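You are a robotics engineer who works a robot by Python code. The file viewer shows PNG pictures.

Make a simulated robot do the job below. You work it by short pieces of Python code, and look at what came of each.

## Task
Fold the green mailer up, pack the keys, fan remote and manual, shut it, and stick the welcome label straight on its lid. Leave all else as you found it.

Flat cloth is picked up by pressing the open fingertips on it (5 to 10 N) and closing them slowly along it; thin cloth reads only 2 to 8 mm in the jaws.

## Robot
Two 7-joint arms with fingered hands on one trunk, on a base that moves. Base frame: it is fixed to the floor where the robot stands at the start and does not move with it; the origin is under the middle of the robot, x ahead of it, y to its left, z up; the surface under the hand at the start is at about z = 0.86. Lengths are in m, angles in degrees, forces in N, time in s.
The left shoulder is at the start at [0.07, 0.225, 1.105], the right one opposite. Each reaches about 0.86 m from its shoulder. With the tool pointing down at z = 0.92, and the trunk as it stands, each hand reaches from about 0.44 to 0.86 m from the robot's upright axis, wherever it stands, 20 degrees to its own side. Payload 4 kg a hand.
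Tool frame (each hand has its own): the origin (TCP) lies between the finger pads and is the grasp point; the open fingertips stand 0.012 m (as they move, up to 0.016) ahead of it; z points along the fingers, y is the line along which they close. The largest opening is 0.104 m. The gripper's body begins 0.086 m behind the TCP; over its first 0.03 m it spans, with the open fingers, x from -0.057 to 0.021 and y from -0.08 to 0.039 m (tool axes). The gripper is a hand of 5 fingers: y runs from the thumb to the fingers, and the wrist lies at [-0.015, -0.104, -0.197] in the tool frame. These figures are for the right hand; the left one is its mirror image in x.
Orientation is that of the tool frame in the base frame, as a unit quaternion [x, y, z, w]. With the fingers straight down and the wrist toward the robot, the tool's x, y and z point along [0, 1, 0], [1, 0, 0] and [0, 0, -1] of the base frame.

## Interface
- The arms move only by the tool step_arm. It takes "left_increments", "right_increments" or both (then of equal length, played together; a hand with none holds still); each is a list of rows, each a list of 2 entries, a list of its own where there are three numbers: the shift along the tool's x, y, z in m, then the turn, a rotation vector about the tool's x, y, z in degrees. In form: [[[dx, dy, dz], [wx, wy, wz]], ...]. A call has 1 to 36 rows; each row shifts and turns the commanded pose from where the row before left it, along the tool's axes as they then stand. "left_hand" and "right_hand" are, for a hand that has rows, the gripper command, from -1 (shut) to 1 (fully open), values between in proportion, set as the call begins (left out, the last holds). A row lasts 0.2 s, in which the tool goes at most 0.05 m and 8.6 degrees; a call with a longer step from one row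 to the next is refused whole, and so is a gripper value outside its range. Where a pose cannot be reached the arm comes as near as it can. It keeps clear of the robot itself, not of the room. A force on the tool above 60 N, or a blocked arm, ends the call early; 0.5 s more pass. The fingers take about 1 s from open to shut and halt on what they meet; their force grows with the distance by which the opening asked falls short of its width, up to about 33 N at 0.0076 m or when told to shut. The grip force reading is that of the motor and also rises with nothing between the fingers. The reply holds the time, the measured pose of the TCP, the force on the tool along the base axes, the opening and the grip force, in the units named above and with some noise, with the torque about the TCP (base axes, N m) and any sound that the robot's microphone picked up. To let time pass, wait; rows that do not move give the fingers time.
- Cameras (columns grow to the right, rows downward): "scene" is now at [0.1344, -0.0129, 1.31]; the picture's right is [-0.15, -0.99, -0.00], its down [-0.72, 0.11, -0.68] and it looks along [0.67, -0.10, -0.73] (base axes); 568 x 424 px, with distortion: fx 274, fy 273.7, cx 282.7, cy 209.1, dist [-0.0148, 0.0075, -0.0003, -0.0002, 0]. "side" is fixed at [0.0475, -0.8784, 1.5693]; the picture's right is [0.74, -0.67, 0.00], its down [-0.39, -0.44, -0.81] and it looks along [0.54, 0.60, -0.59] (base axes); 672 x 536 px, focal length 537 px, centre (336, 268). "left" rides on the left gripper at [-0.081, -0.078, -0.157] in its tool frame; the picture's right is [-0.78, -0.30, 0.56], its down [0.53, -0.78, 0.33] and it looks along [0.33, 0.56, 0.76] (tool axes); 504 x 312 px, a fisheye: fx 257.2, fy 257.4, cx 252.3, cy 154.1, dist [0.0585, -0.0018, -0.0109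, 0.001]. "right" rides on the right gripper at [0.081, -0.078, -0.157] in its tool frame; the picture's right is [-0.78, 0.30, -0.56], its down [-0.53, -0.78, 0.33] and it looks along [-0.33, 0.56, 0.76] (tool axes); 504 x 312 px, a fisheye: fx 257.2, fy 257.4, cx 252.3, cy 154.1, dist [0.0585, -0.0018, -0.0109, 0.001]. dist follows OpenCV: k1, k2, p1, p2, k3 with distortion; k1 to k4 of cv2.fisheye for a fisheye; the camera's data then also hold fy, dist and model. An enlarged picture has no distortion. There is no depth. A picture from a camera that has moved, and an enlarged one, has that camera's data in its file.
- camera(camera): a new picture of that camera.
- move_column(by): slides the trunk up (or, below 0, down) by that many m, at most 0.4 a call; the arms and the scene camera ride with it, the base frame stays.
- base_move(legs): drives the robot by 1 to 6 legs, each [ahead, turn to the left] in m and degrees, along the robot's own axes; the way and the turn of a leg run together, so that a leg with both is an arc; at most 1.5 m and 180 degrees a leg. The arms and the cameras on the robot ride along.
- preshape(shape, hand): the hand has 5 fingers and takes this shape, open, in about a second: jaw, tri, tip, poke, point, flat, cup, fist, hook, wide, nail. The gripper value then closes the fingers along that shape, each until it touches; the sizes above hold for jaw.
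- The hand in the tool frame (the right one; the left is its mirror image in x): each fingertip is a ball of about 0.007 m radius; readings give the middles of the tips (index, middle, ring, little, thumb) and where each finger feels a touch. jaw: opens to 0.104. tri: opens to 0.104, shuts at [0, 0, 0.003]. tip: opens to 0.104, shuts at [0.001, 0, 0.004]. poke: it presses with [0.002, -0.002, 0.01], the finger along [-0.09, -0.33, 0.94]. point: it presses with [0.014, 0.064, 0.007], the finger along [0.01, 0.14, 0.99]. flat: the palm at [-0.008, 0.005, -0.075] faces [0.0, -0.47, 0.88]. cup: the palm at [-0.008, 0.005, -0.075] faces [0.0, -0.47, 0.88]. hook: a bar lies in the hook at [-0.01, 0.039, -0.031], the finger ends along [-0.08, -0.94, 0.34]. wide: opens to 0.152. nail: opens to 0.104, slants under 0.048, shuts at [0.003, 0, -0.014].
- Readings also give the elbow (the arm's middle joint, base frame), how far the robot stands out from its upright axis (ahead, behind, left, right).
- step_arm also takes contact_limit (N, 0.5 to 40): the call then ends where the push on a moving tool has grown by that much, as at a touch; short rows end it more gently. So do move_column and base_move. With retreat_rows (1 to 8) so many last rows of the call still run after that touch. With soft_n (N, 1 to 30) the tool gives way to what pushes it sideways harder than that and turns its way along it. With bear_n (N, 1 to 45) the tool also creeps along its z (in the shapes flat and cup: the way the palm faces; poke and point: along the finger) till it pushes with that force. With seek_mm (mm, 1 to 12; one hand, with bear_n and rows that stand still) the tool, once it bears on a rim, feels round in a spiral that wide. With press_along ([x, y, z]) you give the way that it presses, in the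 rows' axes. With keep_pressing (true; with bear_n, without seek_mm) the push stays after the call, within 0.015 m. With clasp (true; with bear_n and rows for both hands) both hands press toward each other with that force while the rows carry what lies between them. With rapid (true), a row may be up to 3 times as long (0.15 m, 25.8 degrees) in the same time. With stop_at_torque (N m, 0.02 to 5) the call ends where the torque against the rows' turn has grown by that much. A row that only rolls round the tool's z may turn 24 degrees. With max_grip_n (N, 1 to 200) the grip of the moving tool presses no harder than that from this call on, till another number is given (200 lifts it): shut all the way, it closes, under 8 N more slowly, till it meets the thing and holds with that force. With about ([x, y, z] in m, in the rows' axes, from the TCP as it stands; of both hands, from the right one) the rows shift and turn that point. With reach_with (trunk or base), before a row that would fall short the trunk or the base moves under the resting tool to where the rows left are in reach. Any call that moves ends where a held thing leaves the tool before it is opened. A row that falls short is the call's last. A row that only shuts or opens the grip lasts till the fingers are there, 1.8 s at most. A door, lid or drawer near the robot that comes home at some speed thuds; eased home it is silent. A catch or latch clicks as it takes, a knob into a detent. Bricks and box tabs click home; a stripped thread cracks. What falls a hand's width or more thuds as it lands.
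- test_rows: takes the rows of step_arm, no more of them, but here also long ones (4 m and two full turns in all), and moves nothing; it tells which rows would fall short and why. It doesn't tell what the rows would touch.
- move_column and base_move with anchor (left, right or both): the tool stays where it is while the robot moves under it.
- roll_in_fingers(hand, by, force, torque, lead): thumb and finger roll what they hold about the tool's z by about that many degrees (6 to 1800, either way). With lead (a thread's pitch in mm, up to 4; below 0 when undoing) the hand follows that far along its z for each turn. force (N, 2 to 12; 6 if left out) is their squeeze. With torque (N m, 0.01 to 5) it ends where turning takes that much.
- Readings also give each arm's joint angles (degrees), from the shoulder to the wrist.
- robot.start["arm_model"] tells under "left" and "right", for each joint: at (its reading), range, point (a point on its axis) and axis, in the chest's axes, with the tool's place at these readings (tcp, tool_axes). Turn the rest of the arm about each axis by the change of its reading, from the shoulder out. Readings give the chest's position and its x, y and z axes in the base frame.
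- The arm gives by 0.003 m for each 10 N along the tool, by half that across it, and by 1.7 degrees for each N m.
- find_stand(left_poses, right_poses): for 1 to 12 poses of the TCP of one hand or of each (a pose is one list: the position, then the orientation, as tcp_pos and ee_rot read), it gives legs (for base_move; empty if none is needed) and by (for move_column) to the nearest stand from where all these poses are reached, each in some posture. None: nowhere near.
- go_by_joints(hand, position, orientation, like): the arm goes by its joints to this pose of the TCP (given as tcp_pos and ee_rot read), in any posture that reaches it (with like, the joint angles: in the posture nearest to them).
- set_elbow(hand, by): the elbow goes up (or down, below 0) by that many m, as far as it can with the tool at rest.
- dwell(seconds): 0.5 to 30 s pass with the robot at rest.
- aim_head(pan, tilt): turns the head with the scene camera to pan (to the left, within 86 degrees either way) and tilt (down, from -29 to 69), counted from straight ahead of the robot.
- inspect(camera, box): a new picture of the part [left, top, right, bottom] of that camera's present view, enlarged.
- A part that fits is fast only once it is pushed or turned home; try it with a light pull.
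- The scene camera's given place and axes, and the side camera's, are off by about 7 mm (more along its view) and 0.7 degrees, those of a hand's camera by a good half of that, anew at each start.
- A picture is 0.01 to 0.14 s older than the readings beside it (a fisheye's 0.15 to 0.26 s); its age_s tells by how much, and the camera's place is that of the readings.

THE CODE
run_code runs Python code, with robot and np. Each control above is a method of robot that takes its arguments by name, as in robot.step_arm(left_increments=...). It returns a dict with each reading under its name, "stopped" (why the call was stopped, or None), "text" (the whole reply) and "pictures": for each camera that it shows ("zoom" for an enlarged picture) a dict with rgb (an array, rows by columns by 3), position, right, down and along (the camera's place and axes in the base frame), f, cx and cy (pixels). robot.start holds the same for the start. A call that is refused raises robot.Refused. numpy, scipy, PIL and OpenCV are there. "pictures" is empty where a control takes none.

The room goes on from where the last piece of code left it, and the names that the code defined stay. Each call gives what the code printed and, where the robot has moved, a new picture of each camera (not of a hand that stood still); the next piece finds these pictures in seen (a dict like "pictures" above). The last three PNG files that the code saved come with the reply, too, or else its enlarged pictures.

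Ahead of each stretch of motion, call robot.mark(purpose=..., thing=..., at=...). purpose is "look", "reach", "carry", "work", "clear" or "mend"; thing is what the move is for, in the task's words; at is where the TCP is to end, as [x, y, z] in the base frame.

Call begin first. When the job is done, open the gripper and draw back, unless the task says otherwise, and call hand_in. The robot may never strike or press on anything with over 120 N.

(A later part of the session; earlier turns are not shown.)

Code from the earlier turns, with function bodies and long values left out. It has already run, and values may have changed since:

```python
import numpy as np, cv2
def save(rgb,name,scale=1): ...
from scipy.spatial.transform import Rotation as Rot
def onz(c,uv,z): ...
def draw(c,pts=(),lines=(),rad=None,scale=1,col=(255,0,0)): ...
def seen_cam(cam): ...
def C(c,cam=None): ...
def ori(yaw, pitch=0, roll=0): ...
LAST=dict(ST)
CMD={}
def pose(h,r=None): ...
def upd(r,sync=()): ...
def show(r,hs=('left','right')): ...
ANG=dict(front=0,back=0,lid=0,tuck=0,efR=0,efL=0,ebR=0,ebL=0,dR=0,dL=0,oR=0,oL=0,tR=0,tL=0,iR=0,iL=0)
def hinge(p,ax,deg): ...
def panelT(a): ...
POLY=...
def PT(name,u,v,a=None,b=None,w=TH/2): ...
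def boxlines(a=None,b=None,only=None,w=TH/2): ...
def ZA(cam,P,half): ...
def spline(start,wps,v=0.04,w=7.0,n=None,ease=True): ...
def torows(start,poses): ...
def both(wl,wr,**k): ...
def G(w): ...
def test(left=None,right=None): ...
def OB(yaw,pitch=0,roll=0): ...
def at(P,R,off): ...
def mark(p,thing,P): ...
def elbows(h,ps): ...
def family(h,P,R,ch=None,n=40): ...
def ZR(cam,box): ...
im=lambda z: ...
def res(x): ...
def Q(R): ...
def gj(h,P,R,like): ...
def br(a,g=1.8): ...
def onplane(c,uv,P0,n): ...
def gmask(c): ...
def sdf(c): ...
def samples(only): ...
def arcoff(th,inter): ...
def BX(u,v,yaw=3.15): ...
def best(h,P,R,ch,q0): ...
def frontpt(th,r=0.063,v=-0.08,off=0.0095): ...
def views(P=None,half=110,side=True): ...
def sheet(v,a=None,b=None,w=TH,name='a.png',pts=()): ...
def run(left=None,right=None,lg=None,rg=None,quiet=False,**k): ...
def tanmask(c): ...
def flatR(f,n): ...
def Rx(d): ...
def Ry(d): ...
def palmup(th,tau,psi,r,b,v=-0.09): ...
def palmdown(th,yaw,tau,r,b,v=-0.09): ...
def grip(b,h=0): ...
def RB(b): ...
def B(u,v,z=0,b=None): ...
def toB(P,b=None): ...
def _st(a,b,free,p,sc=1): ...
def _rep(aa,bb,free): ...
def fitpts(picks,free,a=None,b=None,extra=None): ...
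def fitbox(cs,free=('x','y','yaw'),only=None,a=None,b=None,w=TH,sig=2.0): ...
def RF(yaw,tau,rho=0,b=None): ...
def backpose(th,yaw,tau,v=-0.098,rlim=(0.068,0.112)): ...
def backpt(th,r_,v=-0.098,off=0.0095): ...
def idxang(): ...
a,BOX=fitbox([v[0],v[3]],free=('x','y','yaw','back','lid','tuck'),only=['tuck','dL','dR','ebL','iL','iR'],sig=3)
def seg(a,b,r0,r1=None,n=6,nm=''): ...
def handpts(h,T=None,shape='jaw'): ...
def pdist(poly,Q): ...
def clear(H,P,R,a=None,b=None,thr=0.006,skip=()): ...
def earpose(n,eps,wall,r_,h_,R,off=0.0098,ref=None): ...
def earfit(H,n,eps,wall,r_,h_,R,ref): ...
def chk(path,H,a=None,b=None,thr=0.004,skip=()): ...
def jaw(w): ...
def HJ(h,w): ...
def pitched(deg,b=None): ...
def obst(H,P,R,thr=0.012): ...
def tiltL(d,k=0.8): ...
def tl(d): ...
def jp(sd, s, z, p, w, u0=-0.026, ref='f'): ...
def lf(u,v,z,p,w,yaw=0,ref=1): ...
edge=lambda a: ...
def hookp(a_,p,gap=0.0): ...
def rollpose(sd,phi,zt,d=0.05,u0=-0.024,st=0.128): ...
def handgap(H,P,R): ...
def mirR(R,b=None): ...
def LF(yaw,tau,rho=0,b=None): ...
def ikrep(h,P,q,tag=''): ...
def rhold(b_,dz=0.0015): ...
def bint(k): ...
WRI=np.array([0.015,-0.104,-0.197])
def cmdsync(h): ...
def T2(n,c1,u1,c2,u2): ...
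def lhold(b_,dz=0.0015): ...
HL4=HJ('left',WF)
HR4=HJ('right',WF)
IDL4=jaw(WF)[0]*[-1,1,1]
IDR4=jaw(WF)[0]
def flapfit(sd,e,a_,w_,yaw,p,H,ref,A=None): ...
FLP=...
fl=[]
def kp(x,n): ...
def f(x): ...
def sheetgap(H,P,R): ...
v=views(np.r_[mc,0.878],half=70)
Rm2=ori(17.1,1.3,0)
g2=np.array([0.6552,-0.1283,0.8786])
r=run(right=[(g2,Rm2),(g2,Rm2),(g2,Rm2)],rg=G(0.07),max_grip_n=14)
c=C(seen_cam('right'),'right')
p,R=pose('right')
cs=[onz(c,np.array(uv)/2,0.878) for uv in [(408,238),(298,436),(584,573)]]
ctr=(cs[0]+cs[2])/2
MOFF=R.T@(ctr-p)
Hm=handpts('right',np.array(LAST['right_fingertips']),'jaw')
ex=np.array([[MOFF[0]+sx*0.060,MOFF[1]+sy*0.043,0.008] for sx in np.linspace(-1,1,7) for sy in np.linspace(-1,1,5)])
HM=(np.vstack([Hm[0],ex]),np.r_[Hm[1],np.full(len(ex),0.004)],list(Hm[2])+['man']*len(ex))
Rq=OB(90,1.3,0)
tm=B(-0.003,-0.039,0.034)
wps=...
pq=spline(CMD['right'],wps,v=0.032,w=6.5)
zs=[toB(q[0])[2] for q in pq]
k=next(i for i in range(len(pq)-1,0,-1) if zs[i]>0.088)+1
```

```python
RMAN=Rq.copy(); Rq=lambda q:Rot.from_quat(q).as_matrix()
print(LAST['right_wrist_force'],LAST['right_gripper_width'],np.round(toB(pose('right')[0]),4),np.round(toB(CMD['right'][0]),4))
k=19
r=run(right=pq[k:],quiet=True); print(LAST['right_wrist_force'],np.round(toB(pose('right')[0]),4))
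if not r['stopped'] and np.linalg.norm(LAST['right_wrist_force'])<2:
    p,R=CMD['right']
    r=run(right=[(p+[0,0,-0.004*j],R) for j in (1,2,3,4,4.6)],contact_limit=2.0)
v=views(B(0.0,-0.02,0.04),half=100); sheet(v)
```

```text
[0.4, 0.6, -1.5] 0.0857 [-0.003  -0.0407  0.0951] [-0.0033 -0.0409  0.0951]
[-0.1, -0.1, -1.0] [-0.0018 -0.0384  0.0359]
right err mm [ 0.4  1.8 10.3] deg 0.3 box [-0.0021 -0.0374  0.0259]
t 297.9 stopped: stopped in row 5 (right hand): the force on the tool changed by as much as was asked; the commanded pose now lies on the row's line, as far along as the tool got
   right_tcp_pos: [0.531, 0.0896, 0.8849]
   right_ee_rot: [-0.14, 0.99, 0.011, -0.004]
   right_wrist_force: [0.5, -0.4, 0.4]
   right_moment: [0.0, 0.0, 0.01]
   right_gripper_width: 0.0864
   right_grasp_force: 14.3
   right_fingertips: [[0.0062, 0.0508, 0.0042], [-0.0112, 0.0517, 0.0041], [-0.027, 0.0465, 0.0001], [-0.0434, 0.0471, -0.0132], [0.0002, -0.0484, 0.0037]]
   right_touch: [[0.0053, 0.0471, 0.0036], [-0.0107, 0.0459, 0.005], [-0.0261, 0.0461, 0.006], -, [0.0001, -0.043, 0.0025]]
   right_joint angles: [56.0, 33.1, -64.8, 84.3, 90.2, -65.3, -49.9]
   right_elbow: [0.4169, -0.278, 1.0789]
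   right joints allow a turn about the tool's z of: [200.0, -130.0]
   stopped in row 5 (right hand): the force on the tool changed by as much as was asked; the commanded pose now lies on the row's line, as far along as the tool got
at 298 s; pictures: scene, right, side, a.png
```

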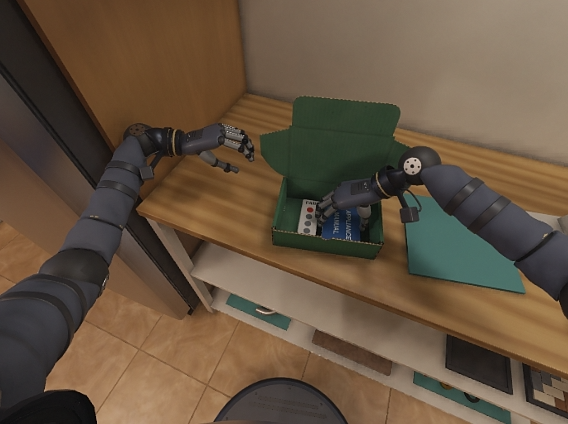

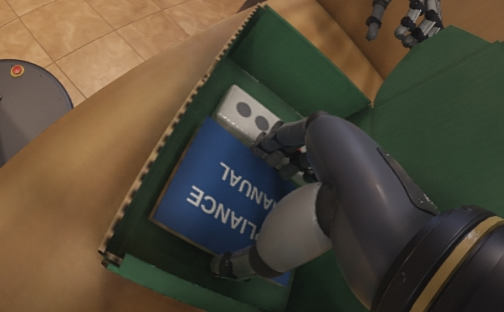

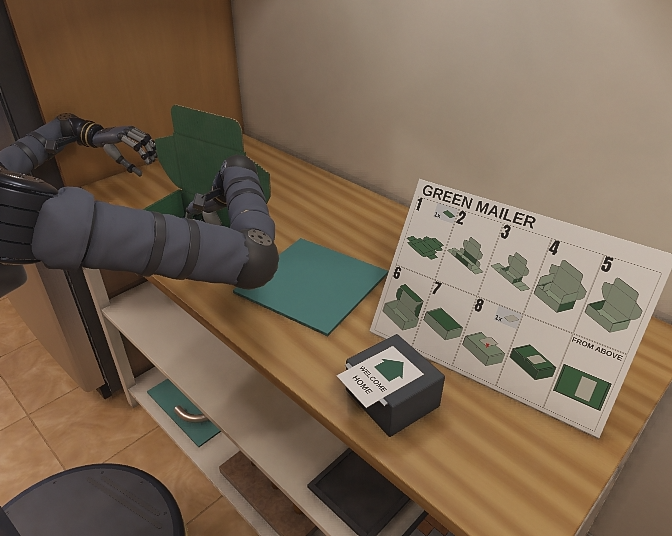

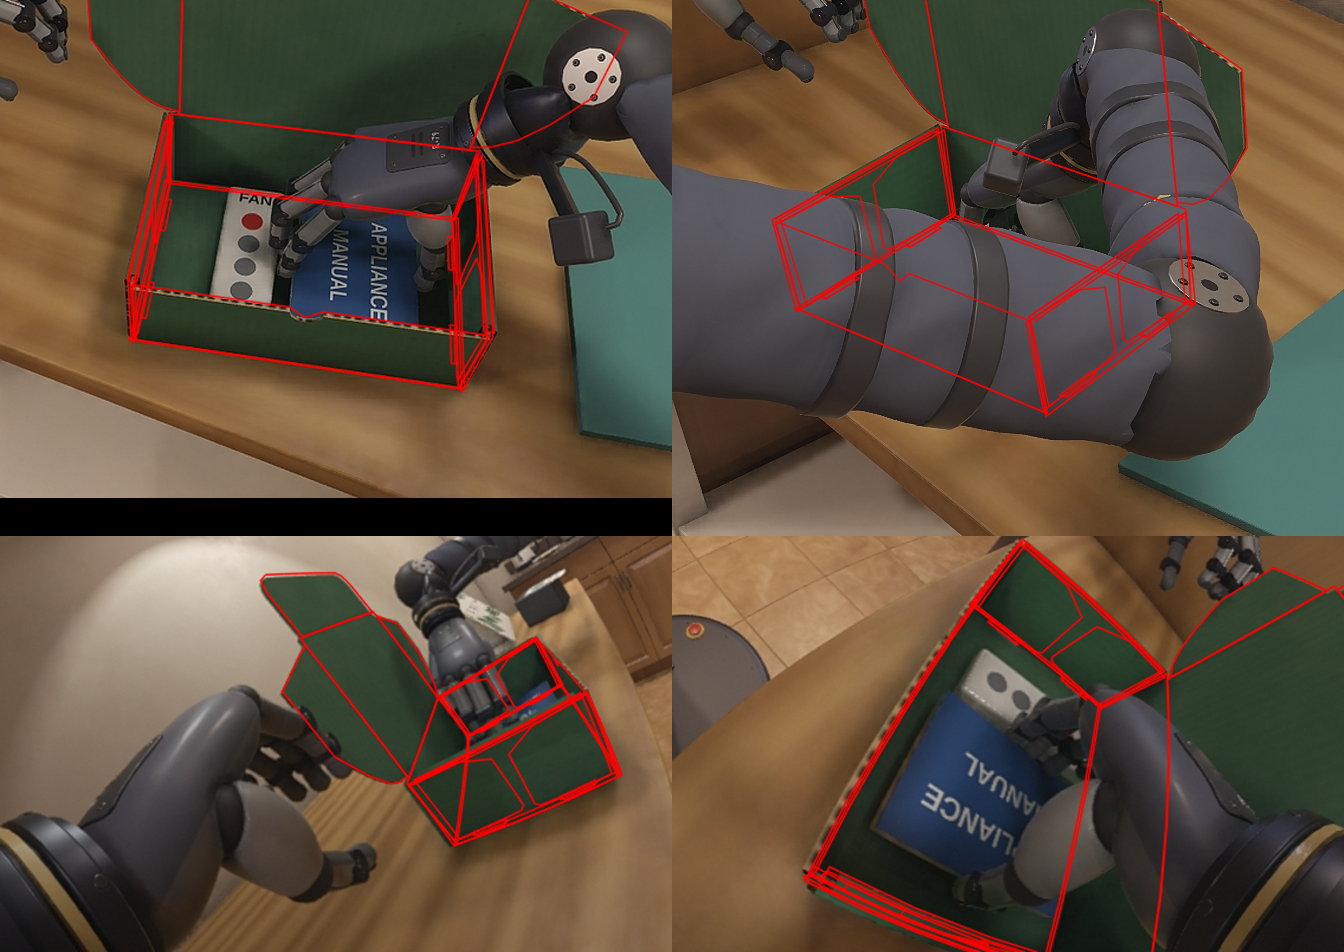

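```python
print(FLP); print(IDL4, len(fl))
Ph=B(-0.004,-0.040,0.0345); Rh=OB(90,1.3,0)
HR=HJ('right',0.045); WR=Ph+HR[0]@Rh.T
print(clear(HR,Ph,Rh,thr=0.03))
for (e,a_,w_,yaw,pt) in FLP:
    P,A,c=flapfit(1,e,a_,w_,yaw,pt,HL4,IDL4)
    print(e,np.round(toB(P[0]+P[1]@IDL4),3),c,handgap(HL4,*P), np.round(P[0]+P[1]@WRI,3))
for lid in (3,8,12,16,20):
    A=dict(ANG); A['lid']=lid; print(lid,clear(HR,Ph,Rh,A,thr=0.03).get('lid'))
print(POLY['dL'], POLY['lid'], POLY['tuck'])
```

```text
[(0, 0.06, 0.047, 76, 45), (25, 0.06, 0.047, 76, 45), (55, 0.064, 0.048, 74, 45), (90, 0.075, 0.05, 62, 45), (125, 0.08, 0.052, 42, 45), (148, 0.082, 0.052, 27, 45), (164, 0.082, 0.052, 16, 45)]
[-0.006       0.027       0.00361538] 7
{'base': ('mid', 20.2), 'lid': ('palm', 28.7), 'efR': ('thP', 23.9), 'ebR': ('th', 27.2), 'dR': ('wrist', 26.2), 'oR': ('thP', 25.3), 'tR': ('thP', 20.2), 'iR': ('thP', 18.8), 'table': ('mid', 23.2)}
0 [0.102 0.155 0.138] {'dL': ('idxP', -0.1)} ('idx', 'lit', np.float64(163.1)) [0.478 0.517 1.046]
25 [0.073 0.155 0.138] {'dL': ('idx', 0.2)} ('idx', 'ringP', np.float64(154.0)) [0.45  0.509 1.046]
55 [0.049 0.143 0.142] {'dL': ('idx', 0.0)} ('idx', 'ringP', np.float64(139.4)) [0.423 0.487 1.051]
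90 [0.033 0.118 0.154] {'dL': ('idx', 0.0)} ('idx', 'ringP', np.float64(118.2)) [0.374 0.431 1.062]
125 [0.035 0.086 0.159] {'lid': ('ring', 17.9), 'dL': ('idx', 0.0)} ('idx', 'ringP', np.float64(91.8)) [0.331 0.34  1.067]
148 [0.047 0.069 0.16 ] {'lid': ('ring', 12.7), 'dL': ('idx', -0.0)} ('idx', 'palm', np.float64(78.3)) [0.323 0.271 1.069]
164 [0.059 0.061 0.16 ] {'lid': ('ring', 7.1), 'dL': ('mid', 0.2)} ('th', 'ringP', np.float64(68.5)) [0.328 0.222 1.068]
3 ('palm', 28.8)
8 ('wrist', 19.5)
12 ('wrist', 11.0)
16 ('wrist', 2.4)
20 ('wrist', -6.2)
[(0.156, 0.108), (0.159, 0.122), (0.168, 0.137), (0.187, 0.154), (0.217, 0.173), (0.273, 0.173), (0.296, 0.108)] [(0.153, -0.108), (0.303, -0.108), (0.303, 0.108), (0.153, 0.108)] [(0.303, -0.103), (0.353, -0.103), (0.367, -0.097), (0.373, -0.083), (0.373, 0.083), (0.367, 0.097), (0.353, 0.103), (0.303, 0.103)]
at 298 s; pictures: none, as the robot has not moved
```

```python
p,R=CMD['right']
mark('clear','manual',p+[0,0,0.02])
r=run(right=[(p,R)],rg=G(0.099),quiet=True); print(LAST['right_gripper_width'],LAST['right_wrist_force'],LAST.get('right_touch'))
Rl=OB(-76,45)
l0=CMD['left']; lw=[at(B(0.100,0.192,0.138),Rl,IDL4),at(B(0.105,0.157,0.138),Rl,IDL4)]
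pl=spline(l0,lw,v=0.02,w=6,n=6); chk(pl,HL4,thr=0.004)
mark('reach','green mailer left dust flap',pl[-1][0])
r=run(left=pl[:2],right=[(p+[0,0,0.010],R),(p+[0,0,0.021],R)],quiet=True); print(LAST['right_wrist_force'],LAST['left_wrist_force'])
ph=B(-0.003,-0.039,0.045)
r=run(left=pl[2:],right=[(ph+[0,0,0.002],Rh),(ph+[0,0,0.002],Rh),(ph+[0,0,0.001],Rh),(ph,Rh)],rg=G(0.048))
v=views(B(0.03,0.03,0.06),half=110); sheet(v)
```

```text
0.0961 [0.3, 0.2, 0.8] [None, [-0.0074, 0.0648, 0.0042], None, None, None]
5 [0.106 0.179 0.121] {'dL': ('idxP', 3.8)}
[-1.1, 0.2, 0.6] [-0.1, 0.5, -0.2]
left err mm [-0.6  0.2 -1. ] deg 0.4 box [0.105  0.1798 0.1205]
right err mm [ 0.2 -0.9 -1.7] deg 0.2 box [-0.0031 -0.0399  0.0433]
t 301.4 stopped: None
   left_tcp_pos: [0.574, 0.3279, 0.9795]
   left_ee_rot: [0.894, 0.237, 0.098, 0.368]
   left_wrist_force: [-0.2, -0.1, -0.9]
   left_moment: [0.02, 0.03, 0.02]
   left_gripper_width: 0.0399
   left_grasp_force: 0.1
   left_fingertips: [[-0.0062, 0.0275, 0.003], [0.0108, 0.0272, 0.0043], [0.0275, 0.0277, -0.0001], [0.0423, 0.03, -0.0119], [0.0, -0.0284, 0.0034]]
   left_joint angles: [45.8, 20.9, -15.6, 53.2, 106.2, -79.6, -82.1]
   left_elbow: [0.1892, 0.4146, 1.0299]
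   right_tcp_pos: [0.5308, 0.0869, 0.9023]
   right_ee_rot: [-0.14, 0.99, 0.011, 0.0]
   right_wrist_force: [0.4, 0.4, -0.9]
   right_moment: [-0.01, -0.01, -0.04]
   right_gripper_width: 0.0485
   right_grasp_force: 0.0
   right_fingertips: [[0.0064, 0.0311, 0.0037], [-0.0104, 0.031, 0.0048], [-0.0271, 0.0315, -0.0002], [-0.0415, 0.0342, -0.0107], [0.0001, -0.0314, 0.0035]]
   right_joint angles: [57.1, 34.1, -64.0, 86.5, 90.3, -66.4, -48.1]
   right_elbow: [0.4197, -0.282, 1.0866]
   left joints allow a turn about the tool's z of: [30.0, -240.0]
   right joints allow a turn about the tool's z of: [130.0, -130.0]
at 301 s; pictures: scene, right, left, side, a.png
```

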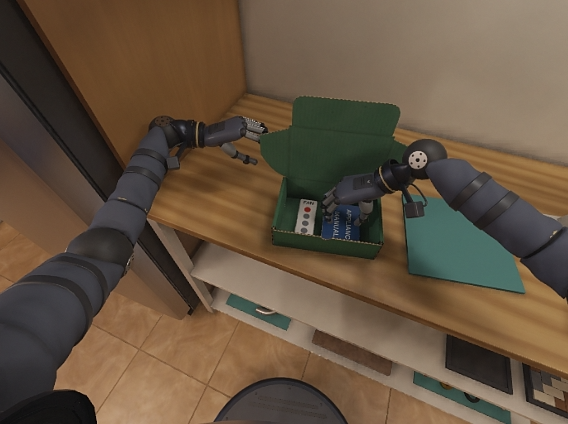

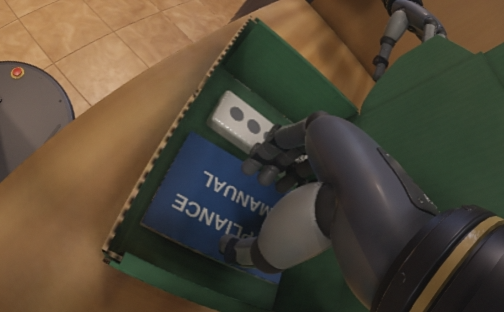

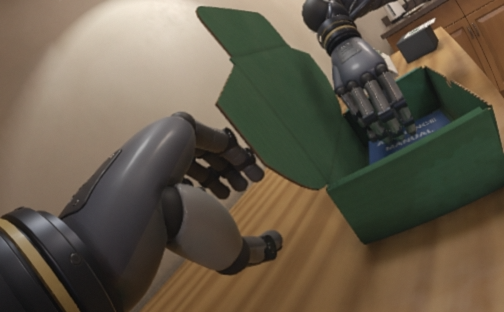

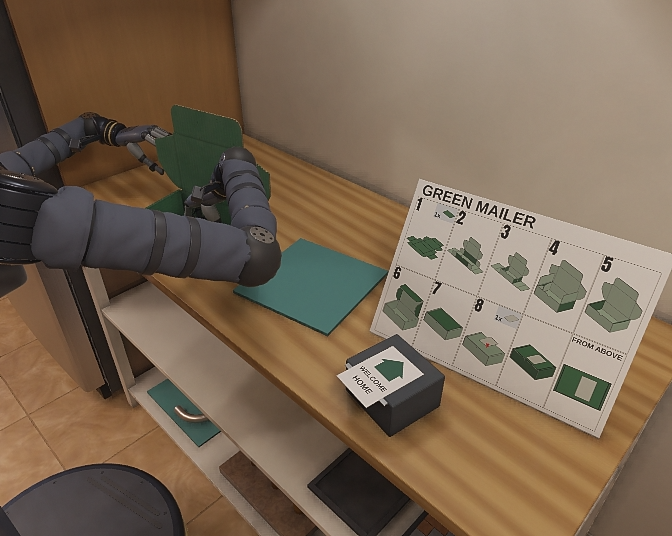

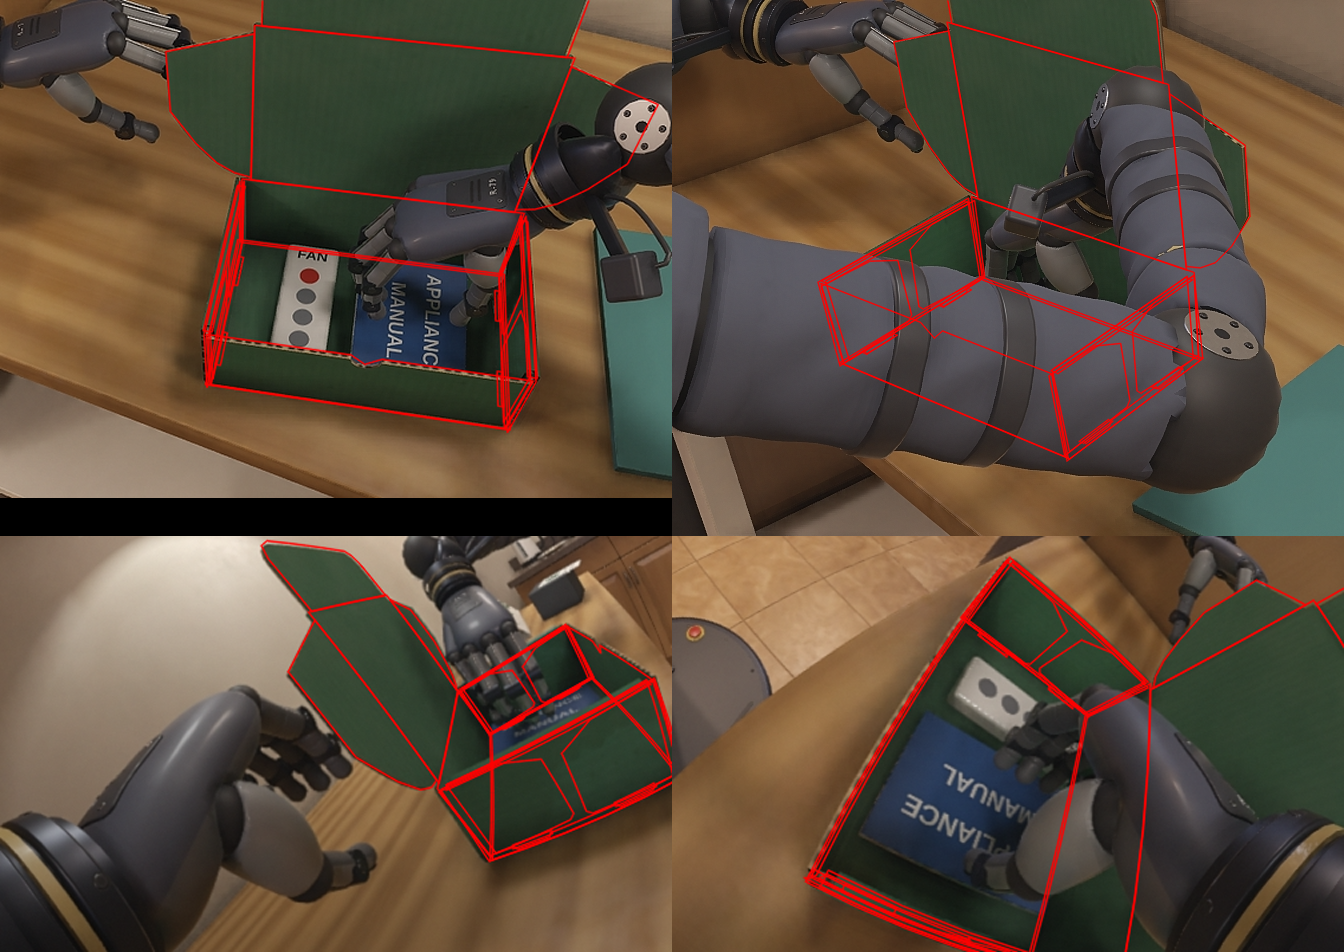

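```python
p,R=CMD['right']
mark('work','green mailer',B(-0.003,-0.039,0.033))
r=run(right=[(p+[0,0,-0.006],R),(p+[0,0,-0.011],R),(p+[0,0,-0.011],R),(p+[0,0,-0.011],R)],bear_n=15,keep_pressing=True)
```

```text
right err mm [ 0.4  2.1 -1.8] deg 1.0 box [-0.002  -0.0371  0.0322]
t 302.7 stopped: None
   right_tcp_pos: [0.531, 0.0899, 0.8912]
   right_ee_rot: [-0.14, 0.99, 0.015, 0.006]
   right_wrist_force: [-0.7, -1.7, 18.5]
   right_mean force: [-0.48, -1.33, 18.26]
   right_still pressing with: 15
   right_moment: [0.03, -0.1, -0.05]
   right_gripper_width: 0.0484
   right_grasp_force: 0.0
   right_fingertips: [[0.0064, 0.0311, 0.0037], [-0.0108, 0.0299, 0.0026], [-0.0269, 0.0311, -0.0002], [-0.0433, 0.0345, -0.012], [-0.0003, -0.0332, 0.003]]
   right_touch: [[0.0052, 0.0328, 0.0121], [-0.0151, 0.0284, 0.0105], -, -, [-0.0006, -0.0352, 0.0097]]
   right_joint angles: [55.8, 33.4, -64.0, 85.4, 89.5, -65.0, -49.7]
   right_elbow: [0.4145, -0.2782, 1.0786]
   right joints allow a turn about the tool's z of: [200.0, -130.0]
at 303 s; pictures: scene, right, side
```

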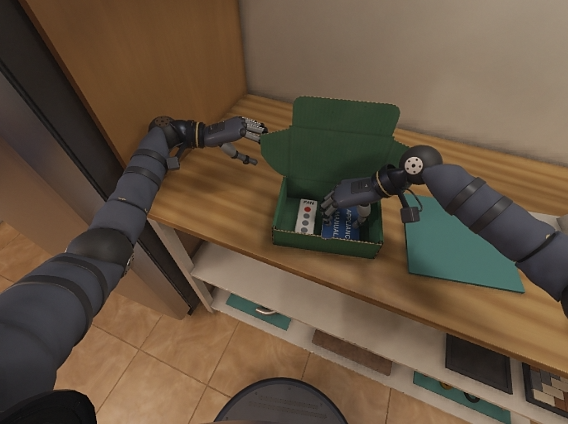

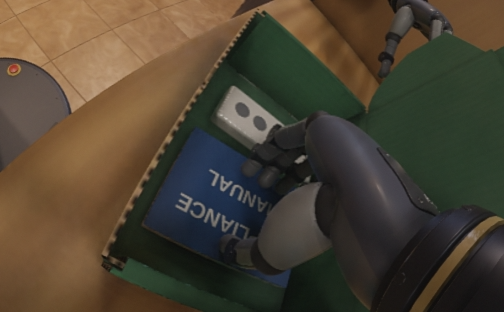

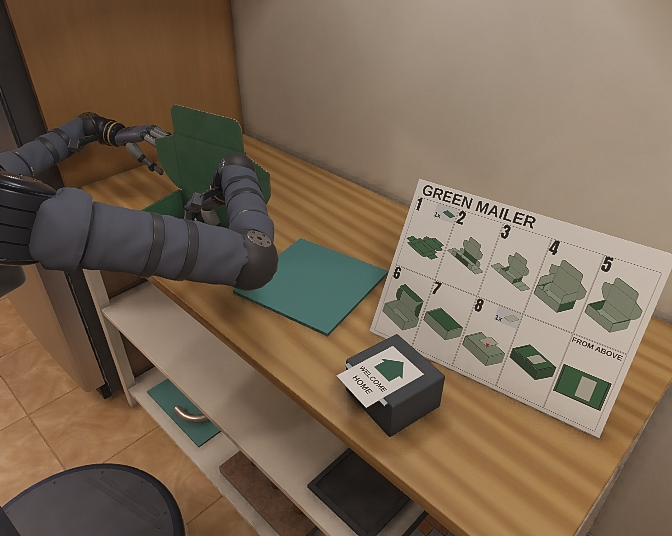

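```python
fl=[flapfit(1,e,a_,w_,yaw,pt,HL4,IDL4)[0] for (e,a_,w_,yaw,pt) in FLP]
mark('work','green mailer left dust flap',fl[-1][0])
pf=spline(CMD['left'],fl[:3],v=0.012,w=6)
r=run(left=pf); print(len(pf), LAST['right_wrist_force'])
A=dict(ANG); A['dL']=55
v=views(B(0.05,0.06,0.1),half=110); sheet(v,A)
```

```text
left err mm [-2.   2.2 -0.9] deg 0.7 box [0.0472 0.1684 0.1249]
t 304.6 stopped: None
   left_tcp_pos: [0.5215, 0.301, 0.9839]
   left_ee_rot: [0.888, 0.259, 0.108, 0.364]
   left_wrist_force: [2.4, 3.0, 0.0]
   left_moment: [-0.02, 0.05, 0.08]
   left_gripper_width: 0.0402
   left_grasp_force: 0.1
   left_fingertips: [[-0.0061, 0.0262, 0.0032], [0.0108, 0.0272, 0.0043], [0.0275, 0.0277, -0.0001], [0.0423, 0.03, -0.0119], [0.0, -0.0284, 0.0034]]
   left_touch: [[-0.0101, 0.0269, 0.01], -, -, -, -]
   left_joint angles: [31.9, 26.0, -13.9, 77.8, 106.0, -71.2, -71.5]
   left_elbow: [0.1255, 0.4196, 0.9913]
   left joints allow a turn about the tool's z of: [110.0, -220.0]
7 [-1.9, -2.4, 15.0]
at 305 s; pictures: scene, left, side, a.png
```

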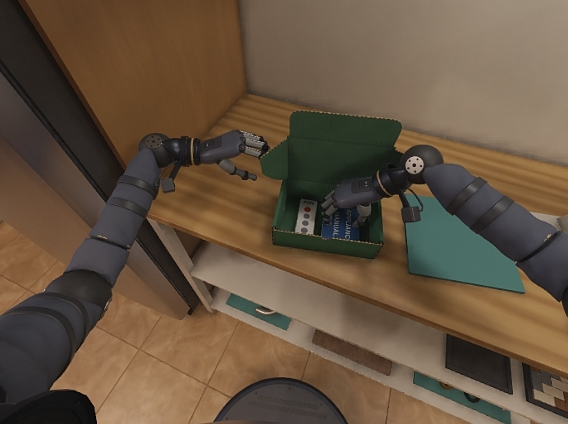

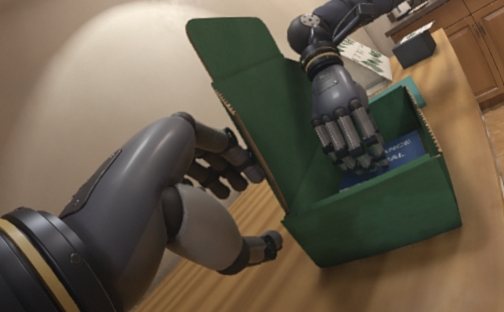

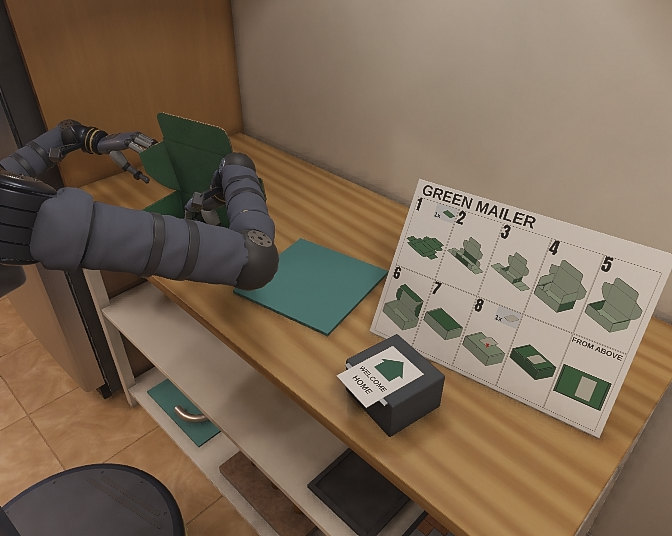

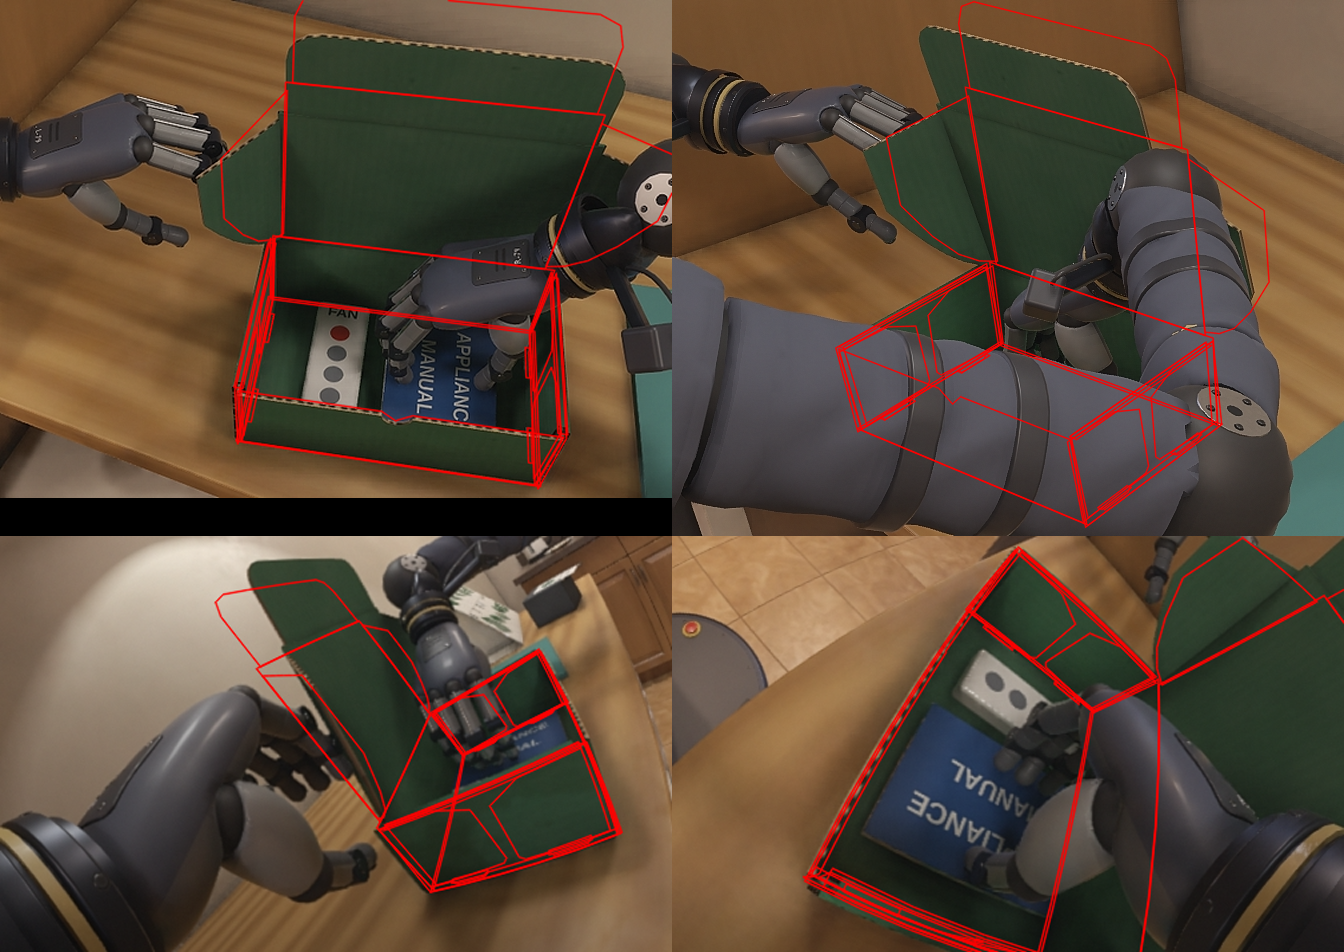

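```python
A=dict(ANG); A['dL']=38; A['lid']=15
res=fitbox([v[0],v[3],v[1]],['lid','dL'],only=['lid','tuck','dL'],a=A)
print(res)
```

```text
fit {'lid': 14.9, 'dL': 40.1} [0.5227 0.1261 0.859 ] {'yaw': 16.04} inliers 0.64
({'front': 88.5, 'back': np.float64(86.13970549687338), 'lid': np.float64(14.934046721621069), 'tuck': 0, 'efR': 90, 'efL': 90, 'ebR': 90, 'ebL': 90, 'dR': 0, 'dL': np.float64(40.14789767415859), 'oR': 90, 'oL': 90, 'tR': 90, 'tL': 90, 'iR': 90, 'iL': 90}, {'c': array([0.52271408, 0.12608692, 0.859     ]), 'yaw': np.float64(16.035770970216568)})
at 305 s; pictures: none, as the robot has not moved
```

```python
HR=handpts('right',np.array(LAST['right_fingertips']),'jaw'); WR=pose('right')[0]+HR[0]@pose('right')[1].T
def mkfl(sd,rows,H,ref,base=None):
    out=[]
    for (e,a_,w_,yaw,pt,lid) in rows:
        A=dict(base or ANG); A['lid']=lid
        P,A2,c=flapfit(sd,e,a_,w_,yaw,pt,H,ref,A); out.append(P)
        print(e,np.round(toB(P[0]+P[1]@ref),3),c,handgap(H,*P))
    return out
f2=mkfl(1,[(62,0.068,0.048,72,47,16),(90,0.076,0.05,62,50,15),(125,0.076,0.052,42,50,10),(148,0.072,0.052,27,48,3),(164,0.070,0.052,16,45,0)],HL4,IDL4)
print(np.round(toB(pose('left')[0]+pose('left')[1]@IDL4),3))
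```

```text
62 [0.03  0.139 0.136] {'dL': ('idx', 0.0)} ('idx', 'midP', np.float64(129.7))
90 [0.018 0.118 0.143] {'dL': ('idx', -0.0)} ('idx', 'midP', np.float64(111.5))
125 [0.026 0.086 0.148] {'lid': ('ring', 17.9), 'dL': ('idx', 0.0)} ('idx', 'ringP', np.float64(86.3))
148 [0.047 0.069 0.15 ] {'lid': ('ring', 12.8), 'dL': ('idx', 0.0)} ('idx', 'palm', np.float64(73.9))
164 [0.062 0.061 0.149] {'lid': ('ring', 7.3), 'dL': ('mid', 0.2)} ('th', 'midP', np.float64(63.4))
[0.048 0.146 0.141]
at 305 s; pictures: none, as the robot has not moved
```

```python
pf=spline(CMD['left'],f2[:4],v=0.014,w=6)
r=run(left=pf); print(len(pf), LAST['right_wrist_force'])
A=dict(ANG); A['dL']=140; A['lid']=0
v=views(B(0.05,0.06,0.12),half=110)
A,_b=fitbox([v[0],v[3]],['lid'],only=['lid','tuck'],a=A)
sheet(v,A)
```

```text
left err mm [ 0.3  1.3 -0.5] deg 0.3 box [0.032  0.0849 0.1322]
t 308.2 stopped: None
   left_tcp_pos: [0.53, 0.2165, 0.9912]
   left_ee_rot: [0.706, 0.58, 0.26, 0.313]
   left_wrist_force: [-2.1, -0.8, 0.1]
   left_moment: [0.0, -0.01, 0.0]
   left_gripper_width: 0.0411
   left_grasp_force: 0.0
   left_fingertips: [[-0.006, 0.0283, 0.004], [0.0108, 0.0272, 0.0043], [0.0275, 0.0277, -0.0001], [0.0423, 0.03, -0.0119], [0.0, -0.0284, 0.0034]]
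   left_touch: [[-0.01, 0.0294, 0.0121], -, -, -, -]
   left_joint angles: [5.7, 4.4, -15.0, 115.9, 24.6, -36.7, -15.8]
   left_elbow: [0.0421, 0.2695, 0.9053]
   left joints allow a turn about the tool's z of: [300.0, -10.0]
12 [0.4, -1.5, 14.0]
fit {'lid': 1.8} [0.5227 0.1261 0.859 ] {'yaw': 16.04} inliers 0.64
at 308 s; pictures: scene, left, side, a.png
```

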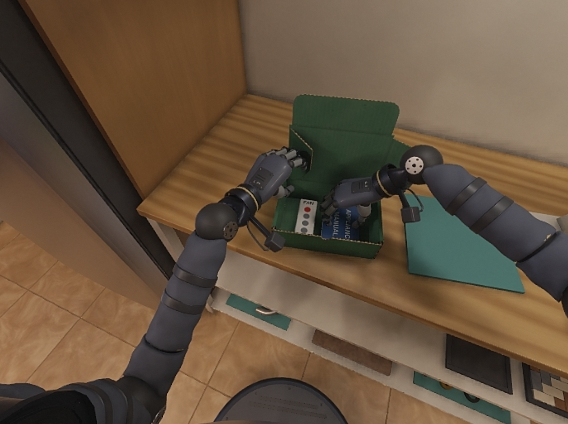

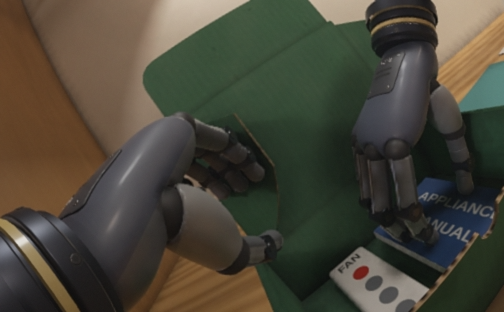

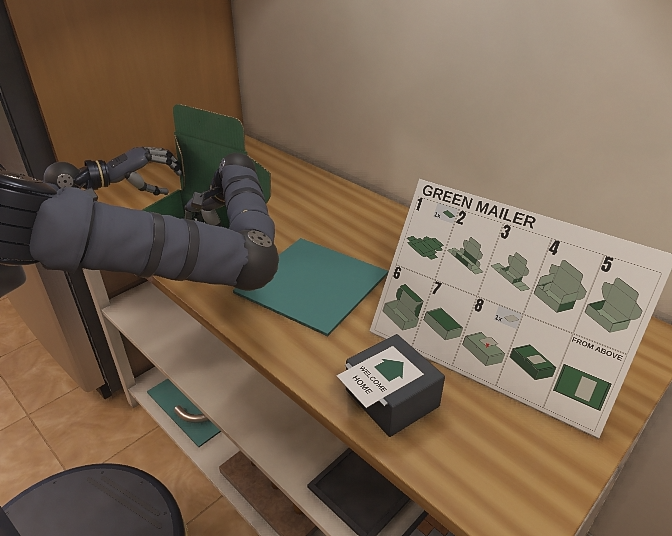

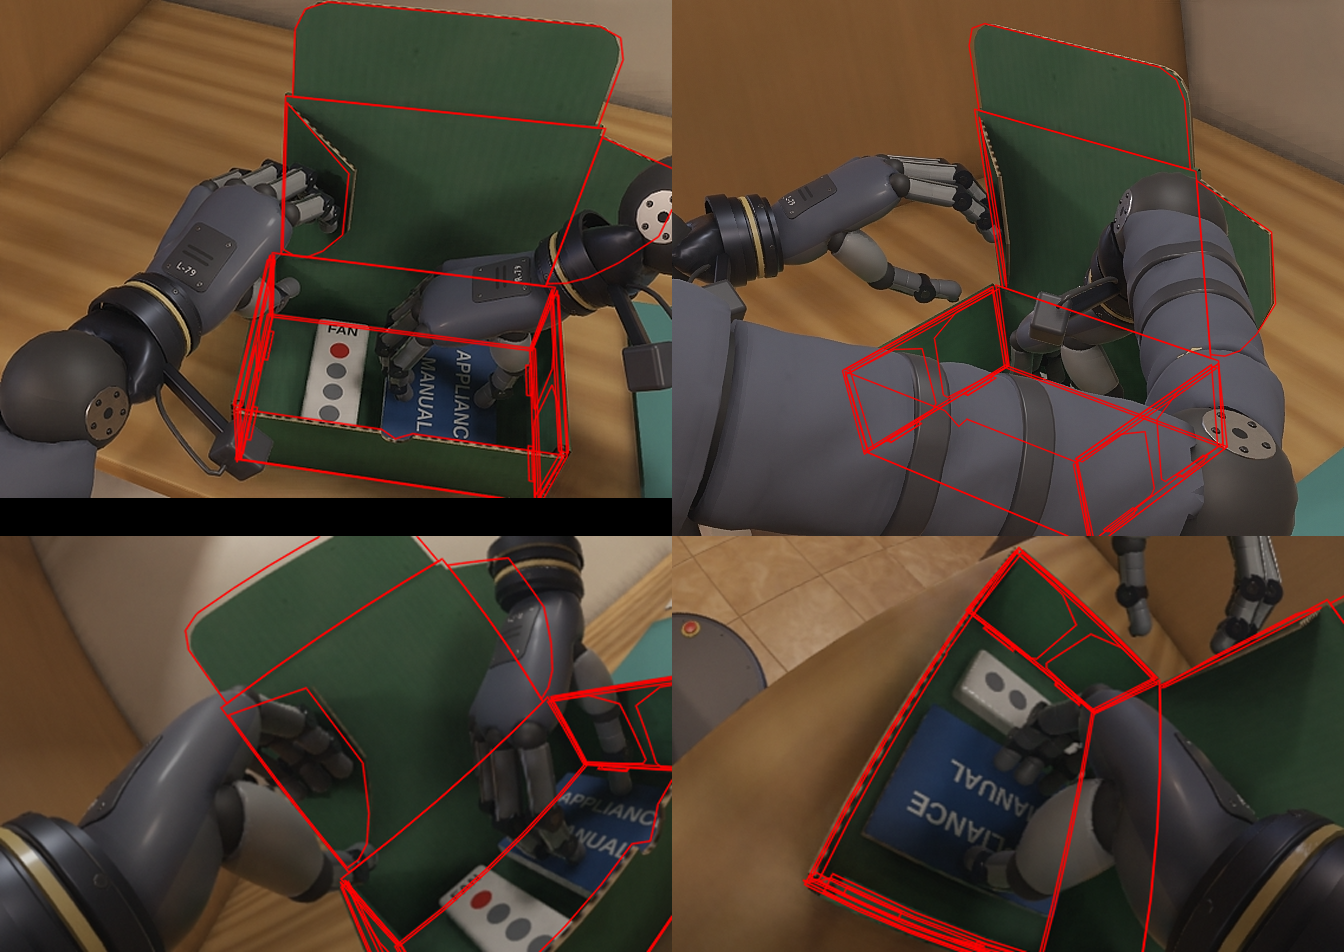

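```python
A,_b=fitbox([v[0],v[3]],['dL'],only=['dL'],a=A)
f3=mkfl(1,[(165,0.070,0.052,16,45,-3)],HL4,IDL4)
pf=spline(CMD['left'],f3,v=0.008,w=4)
r=run(left=pf); print(len(pf), LAST['right_wrist_force'])
A['dL']=163; A['lid']=-3
v=views(B(0.06,0.06,0.15),half=90)
A,_b=fitbox([v[0],v[3]],['lid'],only=['lid','tuck'],a=A)
A,_b=fitbox([v[0],v[3]],['dL'],only=['dL'],a=A)
sheet(v,A)
```

```text
fit {'dL': 142.3} [0.5227 0.1261 0.859 ] {'yaw': 16.04} inliers 0.67
165 [0.067 0.06  0.15 ] {'lid': ('ring', 6.6), 'dL': ('mid', -0.1)} ('th', 'ringP', np.float64(63.7))
left err mm [-0.4 -0.6 -1.8] deg 0.3 box [0.0473 0.0716 0.1318]
t 309.6 stopped: None
   left_tcp_pos: [0.5484, 0.208, 0.9908]
   left_ee_rot: [0.654, 0.652, 0.273, 0.271]
   left_wrist_force: [-1.8, 0.8, 1.1]
   left_moment: [-0.02, -0.04, 0.03]
   left_gripper_width: 0.039
   left_grasp_force: 0.1
   left_fingertips: [[-0.0059, 0.0271, 0.0046], [0.0108, 0.0272, 0.0043], [0.0275, 0.0277, -0.0001], [0.0423, 0.03, -0.0119], [0.0, -0.0284, 0.0034]]
   left_touch: [[-0.0091, 0.0292, 0.0123], [0.0113, 0.0447, -0.0013], -, -, -]
   left_joint angles: [6.1, -5.8, -17.0, 114.4, -0.4, -39.7, -3.6]
   left_elbow: [0.0625, 0.2159, 0.9074]
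   left joints allow a turn about the tool's z of: [300.0, 0.0]
5 [-0.5, -1.5, 15.2]
fit {'lid': -2.0} [0.5227 0.1261 0.859 ] {'yaw': 16.04} inliers 0.18
fit {'dL': 164.9} [0.5227 0.1261 0.859 ] {'yaw': 16.04} inliers 0.73
at 310 s; pictures: scene, left, side, a.png
```

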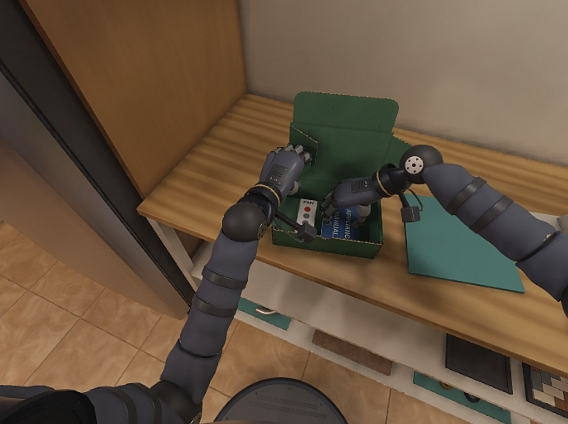

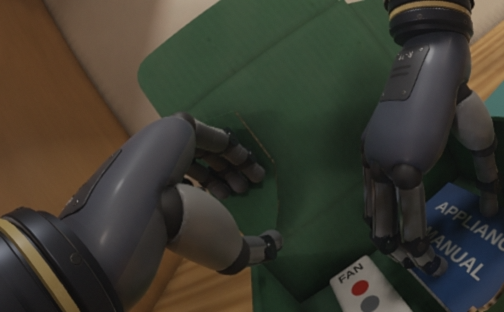

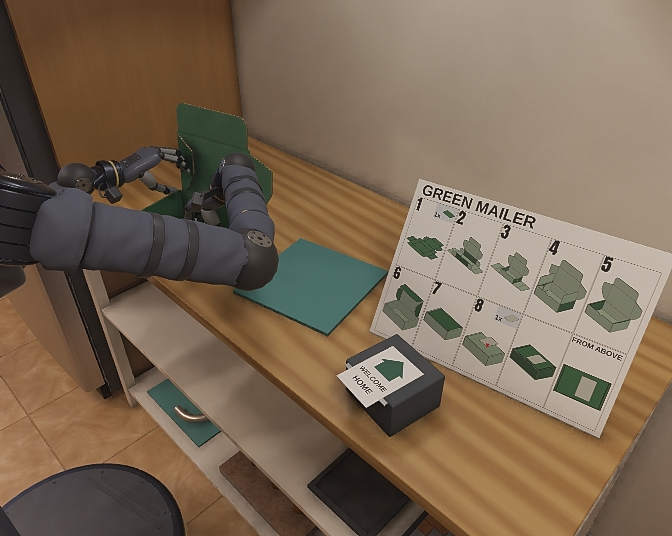

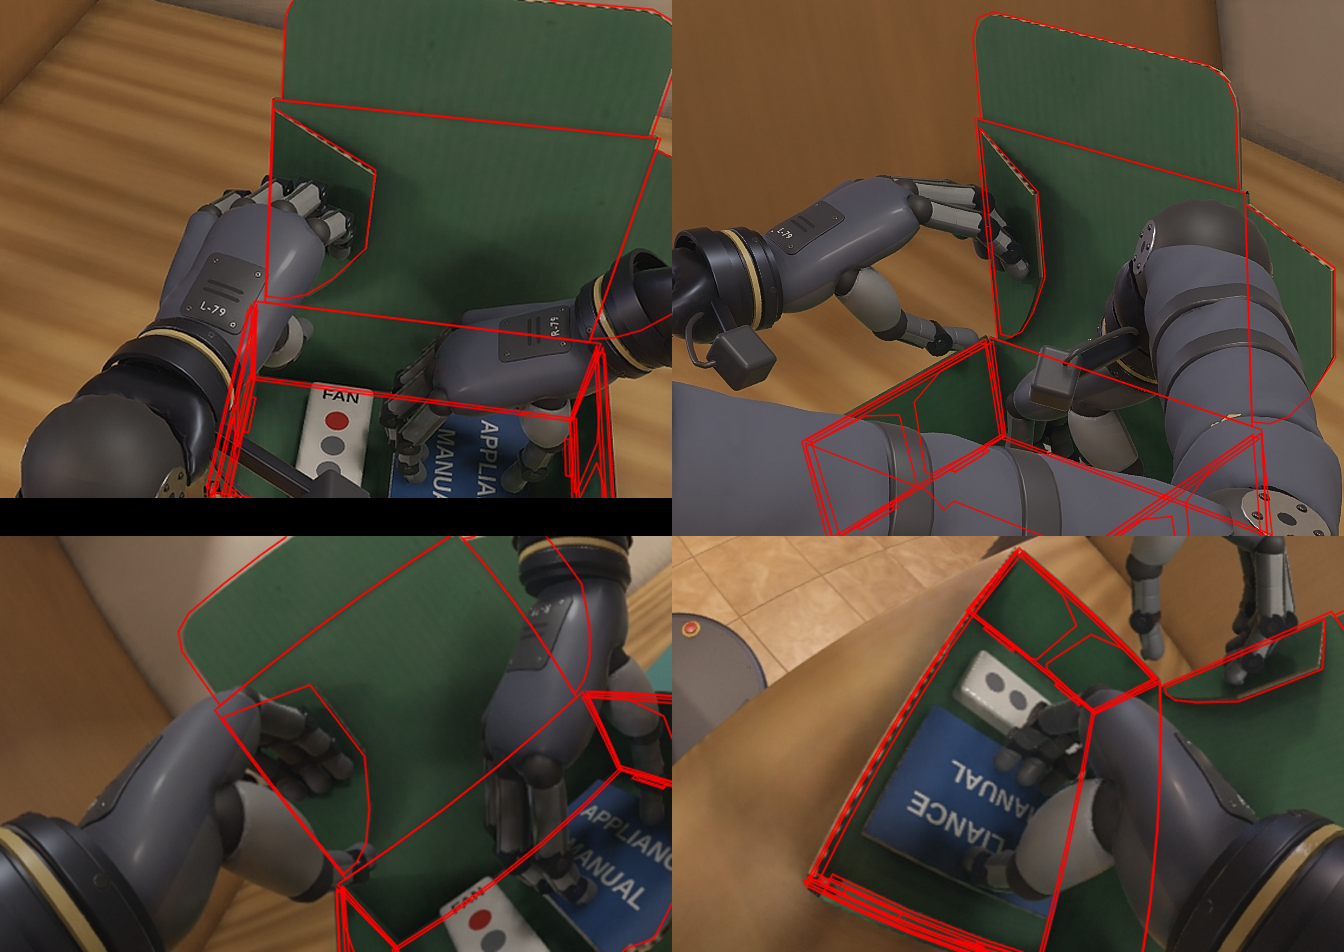

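```python
print(sorted(set(HL4[2])))
A0=dict(ANG); A0['dL']=90; A0['lid']=2
A1=dict(A0); A1['lid']=16
RP=[(0,0.06,0.047,76,45,3),(22,0.06,0.047,76,45,9),(45,0.064,0.046,74,46,14),(62,0.068,0.048,72,47,15),(90,0.076,0.05,62,50,14),(125,0.076,0.052,42,50,9),(148,0.072,0.052,27,48,2),(165,0.070,0.052,16,45,-3)]
fr_=[]
for (e,a_,w_,yaw,pt,lid) in RP:
    A=dict(A0); A['lid']=lid; fr_.append(flapfit(-1,e,a_,w_,yaw,pt,HR4,IDR4,A)[0])
WRs=np.vstack([P+HR4[0]@R.T for P,R in fr_[4:]]); rads=np.tile(HR4[1],len(fr_[4:]))
def gapR(H,P,R):
    W=P+H[0]@R.T; D=np.linalg.norm(W[:,None]-WRs[None],axis=2)-H[1][:,None]-rads[None]; return D.min()
res=[]
for wd in (0.02,0.04):
  H=HJ('left',wd); T=jaw(wd)*np.array([-1,1,1])
  for yaw in (-20,-35,-50,-65,-80):
    for pt in (0,10,20):
      R=OB(yaw,pt)
      for u in (-0.035,-0.02,-0.005):
        for v_ in (-0.04,-0.025,-0.01,0.0):
          P=B(u,v_,0.0); tp=toB(P+T@R.T); P=P+[0,0,0.0275-tp[[0,1,4],2].min()]; tp=toB(P+T@R.T)
          low=[i for i in range(5) if tp[i,2]<0.031]
          if max(tp[low,1])>0.002: continue
          c0=clear(H,P,R,A0,thr=0.05,skip=('base',)); c1=clear(H,P,R,A1,thr=0.05,skip=('base',))
          m=min([x[1] for k_,x in list(c0.items())+list(c1.items()) if k_!='table'])
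          res.append((round(min(m*3,gapR(H,P,R)*1000),1),m,round(gapR(H,P,R)*1000,1),wd,yaw,pt,u,v_,low))
res.sort(reverse=True)
for x in res[:14]: print(x)
```

```text
['cam', 'idx', 'idxP', 'lit', 'litP', 'mid', 'midP', 'palm', 'ring', 'ringP', 'th', 'thM', 'thP', 'wrist']
(np.float64(29.3), 12.1, np.float64(29.3), 0.02, -65, 20, -0.02, -0.025, [4])
(np.float64(23.2), 16.3, np.float64(23.2), 0.02, -50, 20, -0.005, -0.025, [4])
(np.float64(22.6), 12.3, np.float64(22.6), 0.04, -65, 20, -0.02, -0.025, [4])
(np.float64(22.4), 9.5, np.float64(22.4), 0.02, -65, 10, -0.02, -0.025, [4])
(np.float64(22.1), 16.1, np.float64(22.1), 0.04, -50, 20, -0.005, -0.025, [4])
(np.float64(19.8), 9.6, np.float64(19.8), 0.04, -65, 10, -0.02, -0.025, [4])
(np.float64(18.0), 12.6, np.float64(18.0), 0.02, -65, 20, -0.02, -0.04, [4])
(np.float64(15.5), 5.8, np.float64(15.5), 0.04, -65, 10, -0.035, -0.04, [4])
(np.float64(15.1), 14.3, np.float64(15.1), 0.02, -80, 0, -0.035, -0.025, [0, 1, 4])
(15.0, 5.0, np.float64(17.1), 0.02, -65, 10, -0.035, -0.04, [4])
(13.2, 4.4, np.float64(13.9), 0.02, -65, 20, -0.005, -0.04, [4])
(np.float64(12.2), 12.7, np.float64(12.2), 0.04, -65, 20, -0.02, -0.04, [4])
(np.float64(11.5), 7.3, np.float64(11.5), 0.02, -80, 0, -0.02, -0.025, [0, 1, 4])
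(10.8, 3.6, np.float64(26.6), 0.04, -65, 10, -0.035, -0.025, [4])
at 310 s; pictures: none, as the robot has not moved
```

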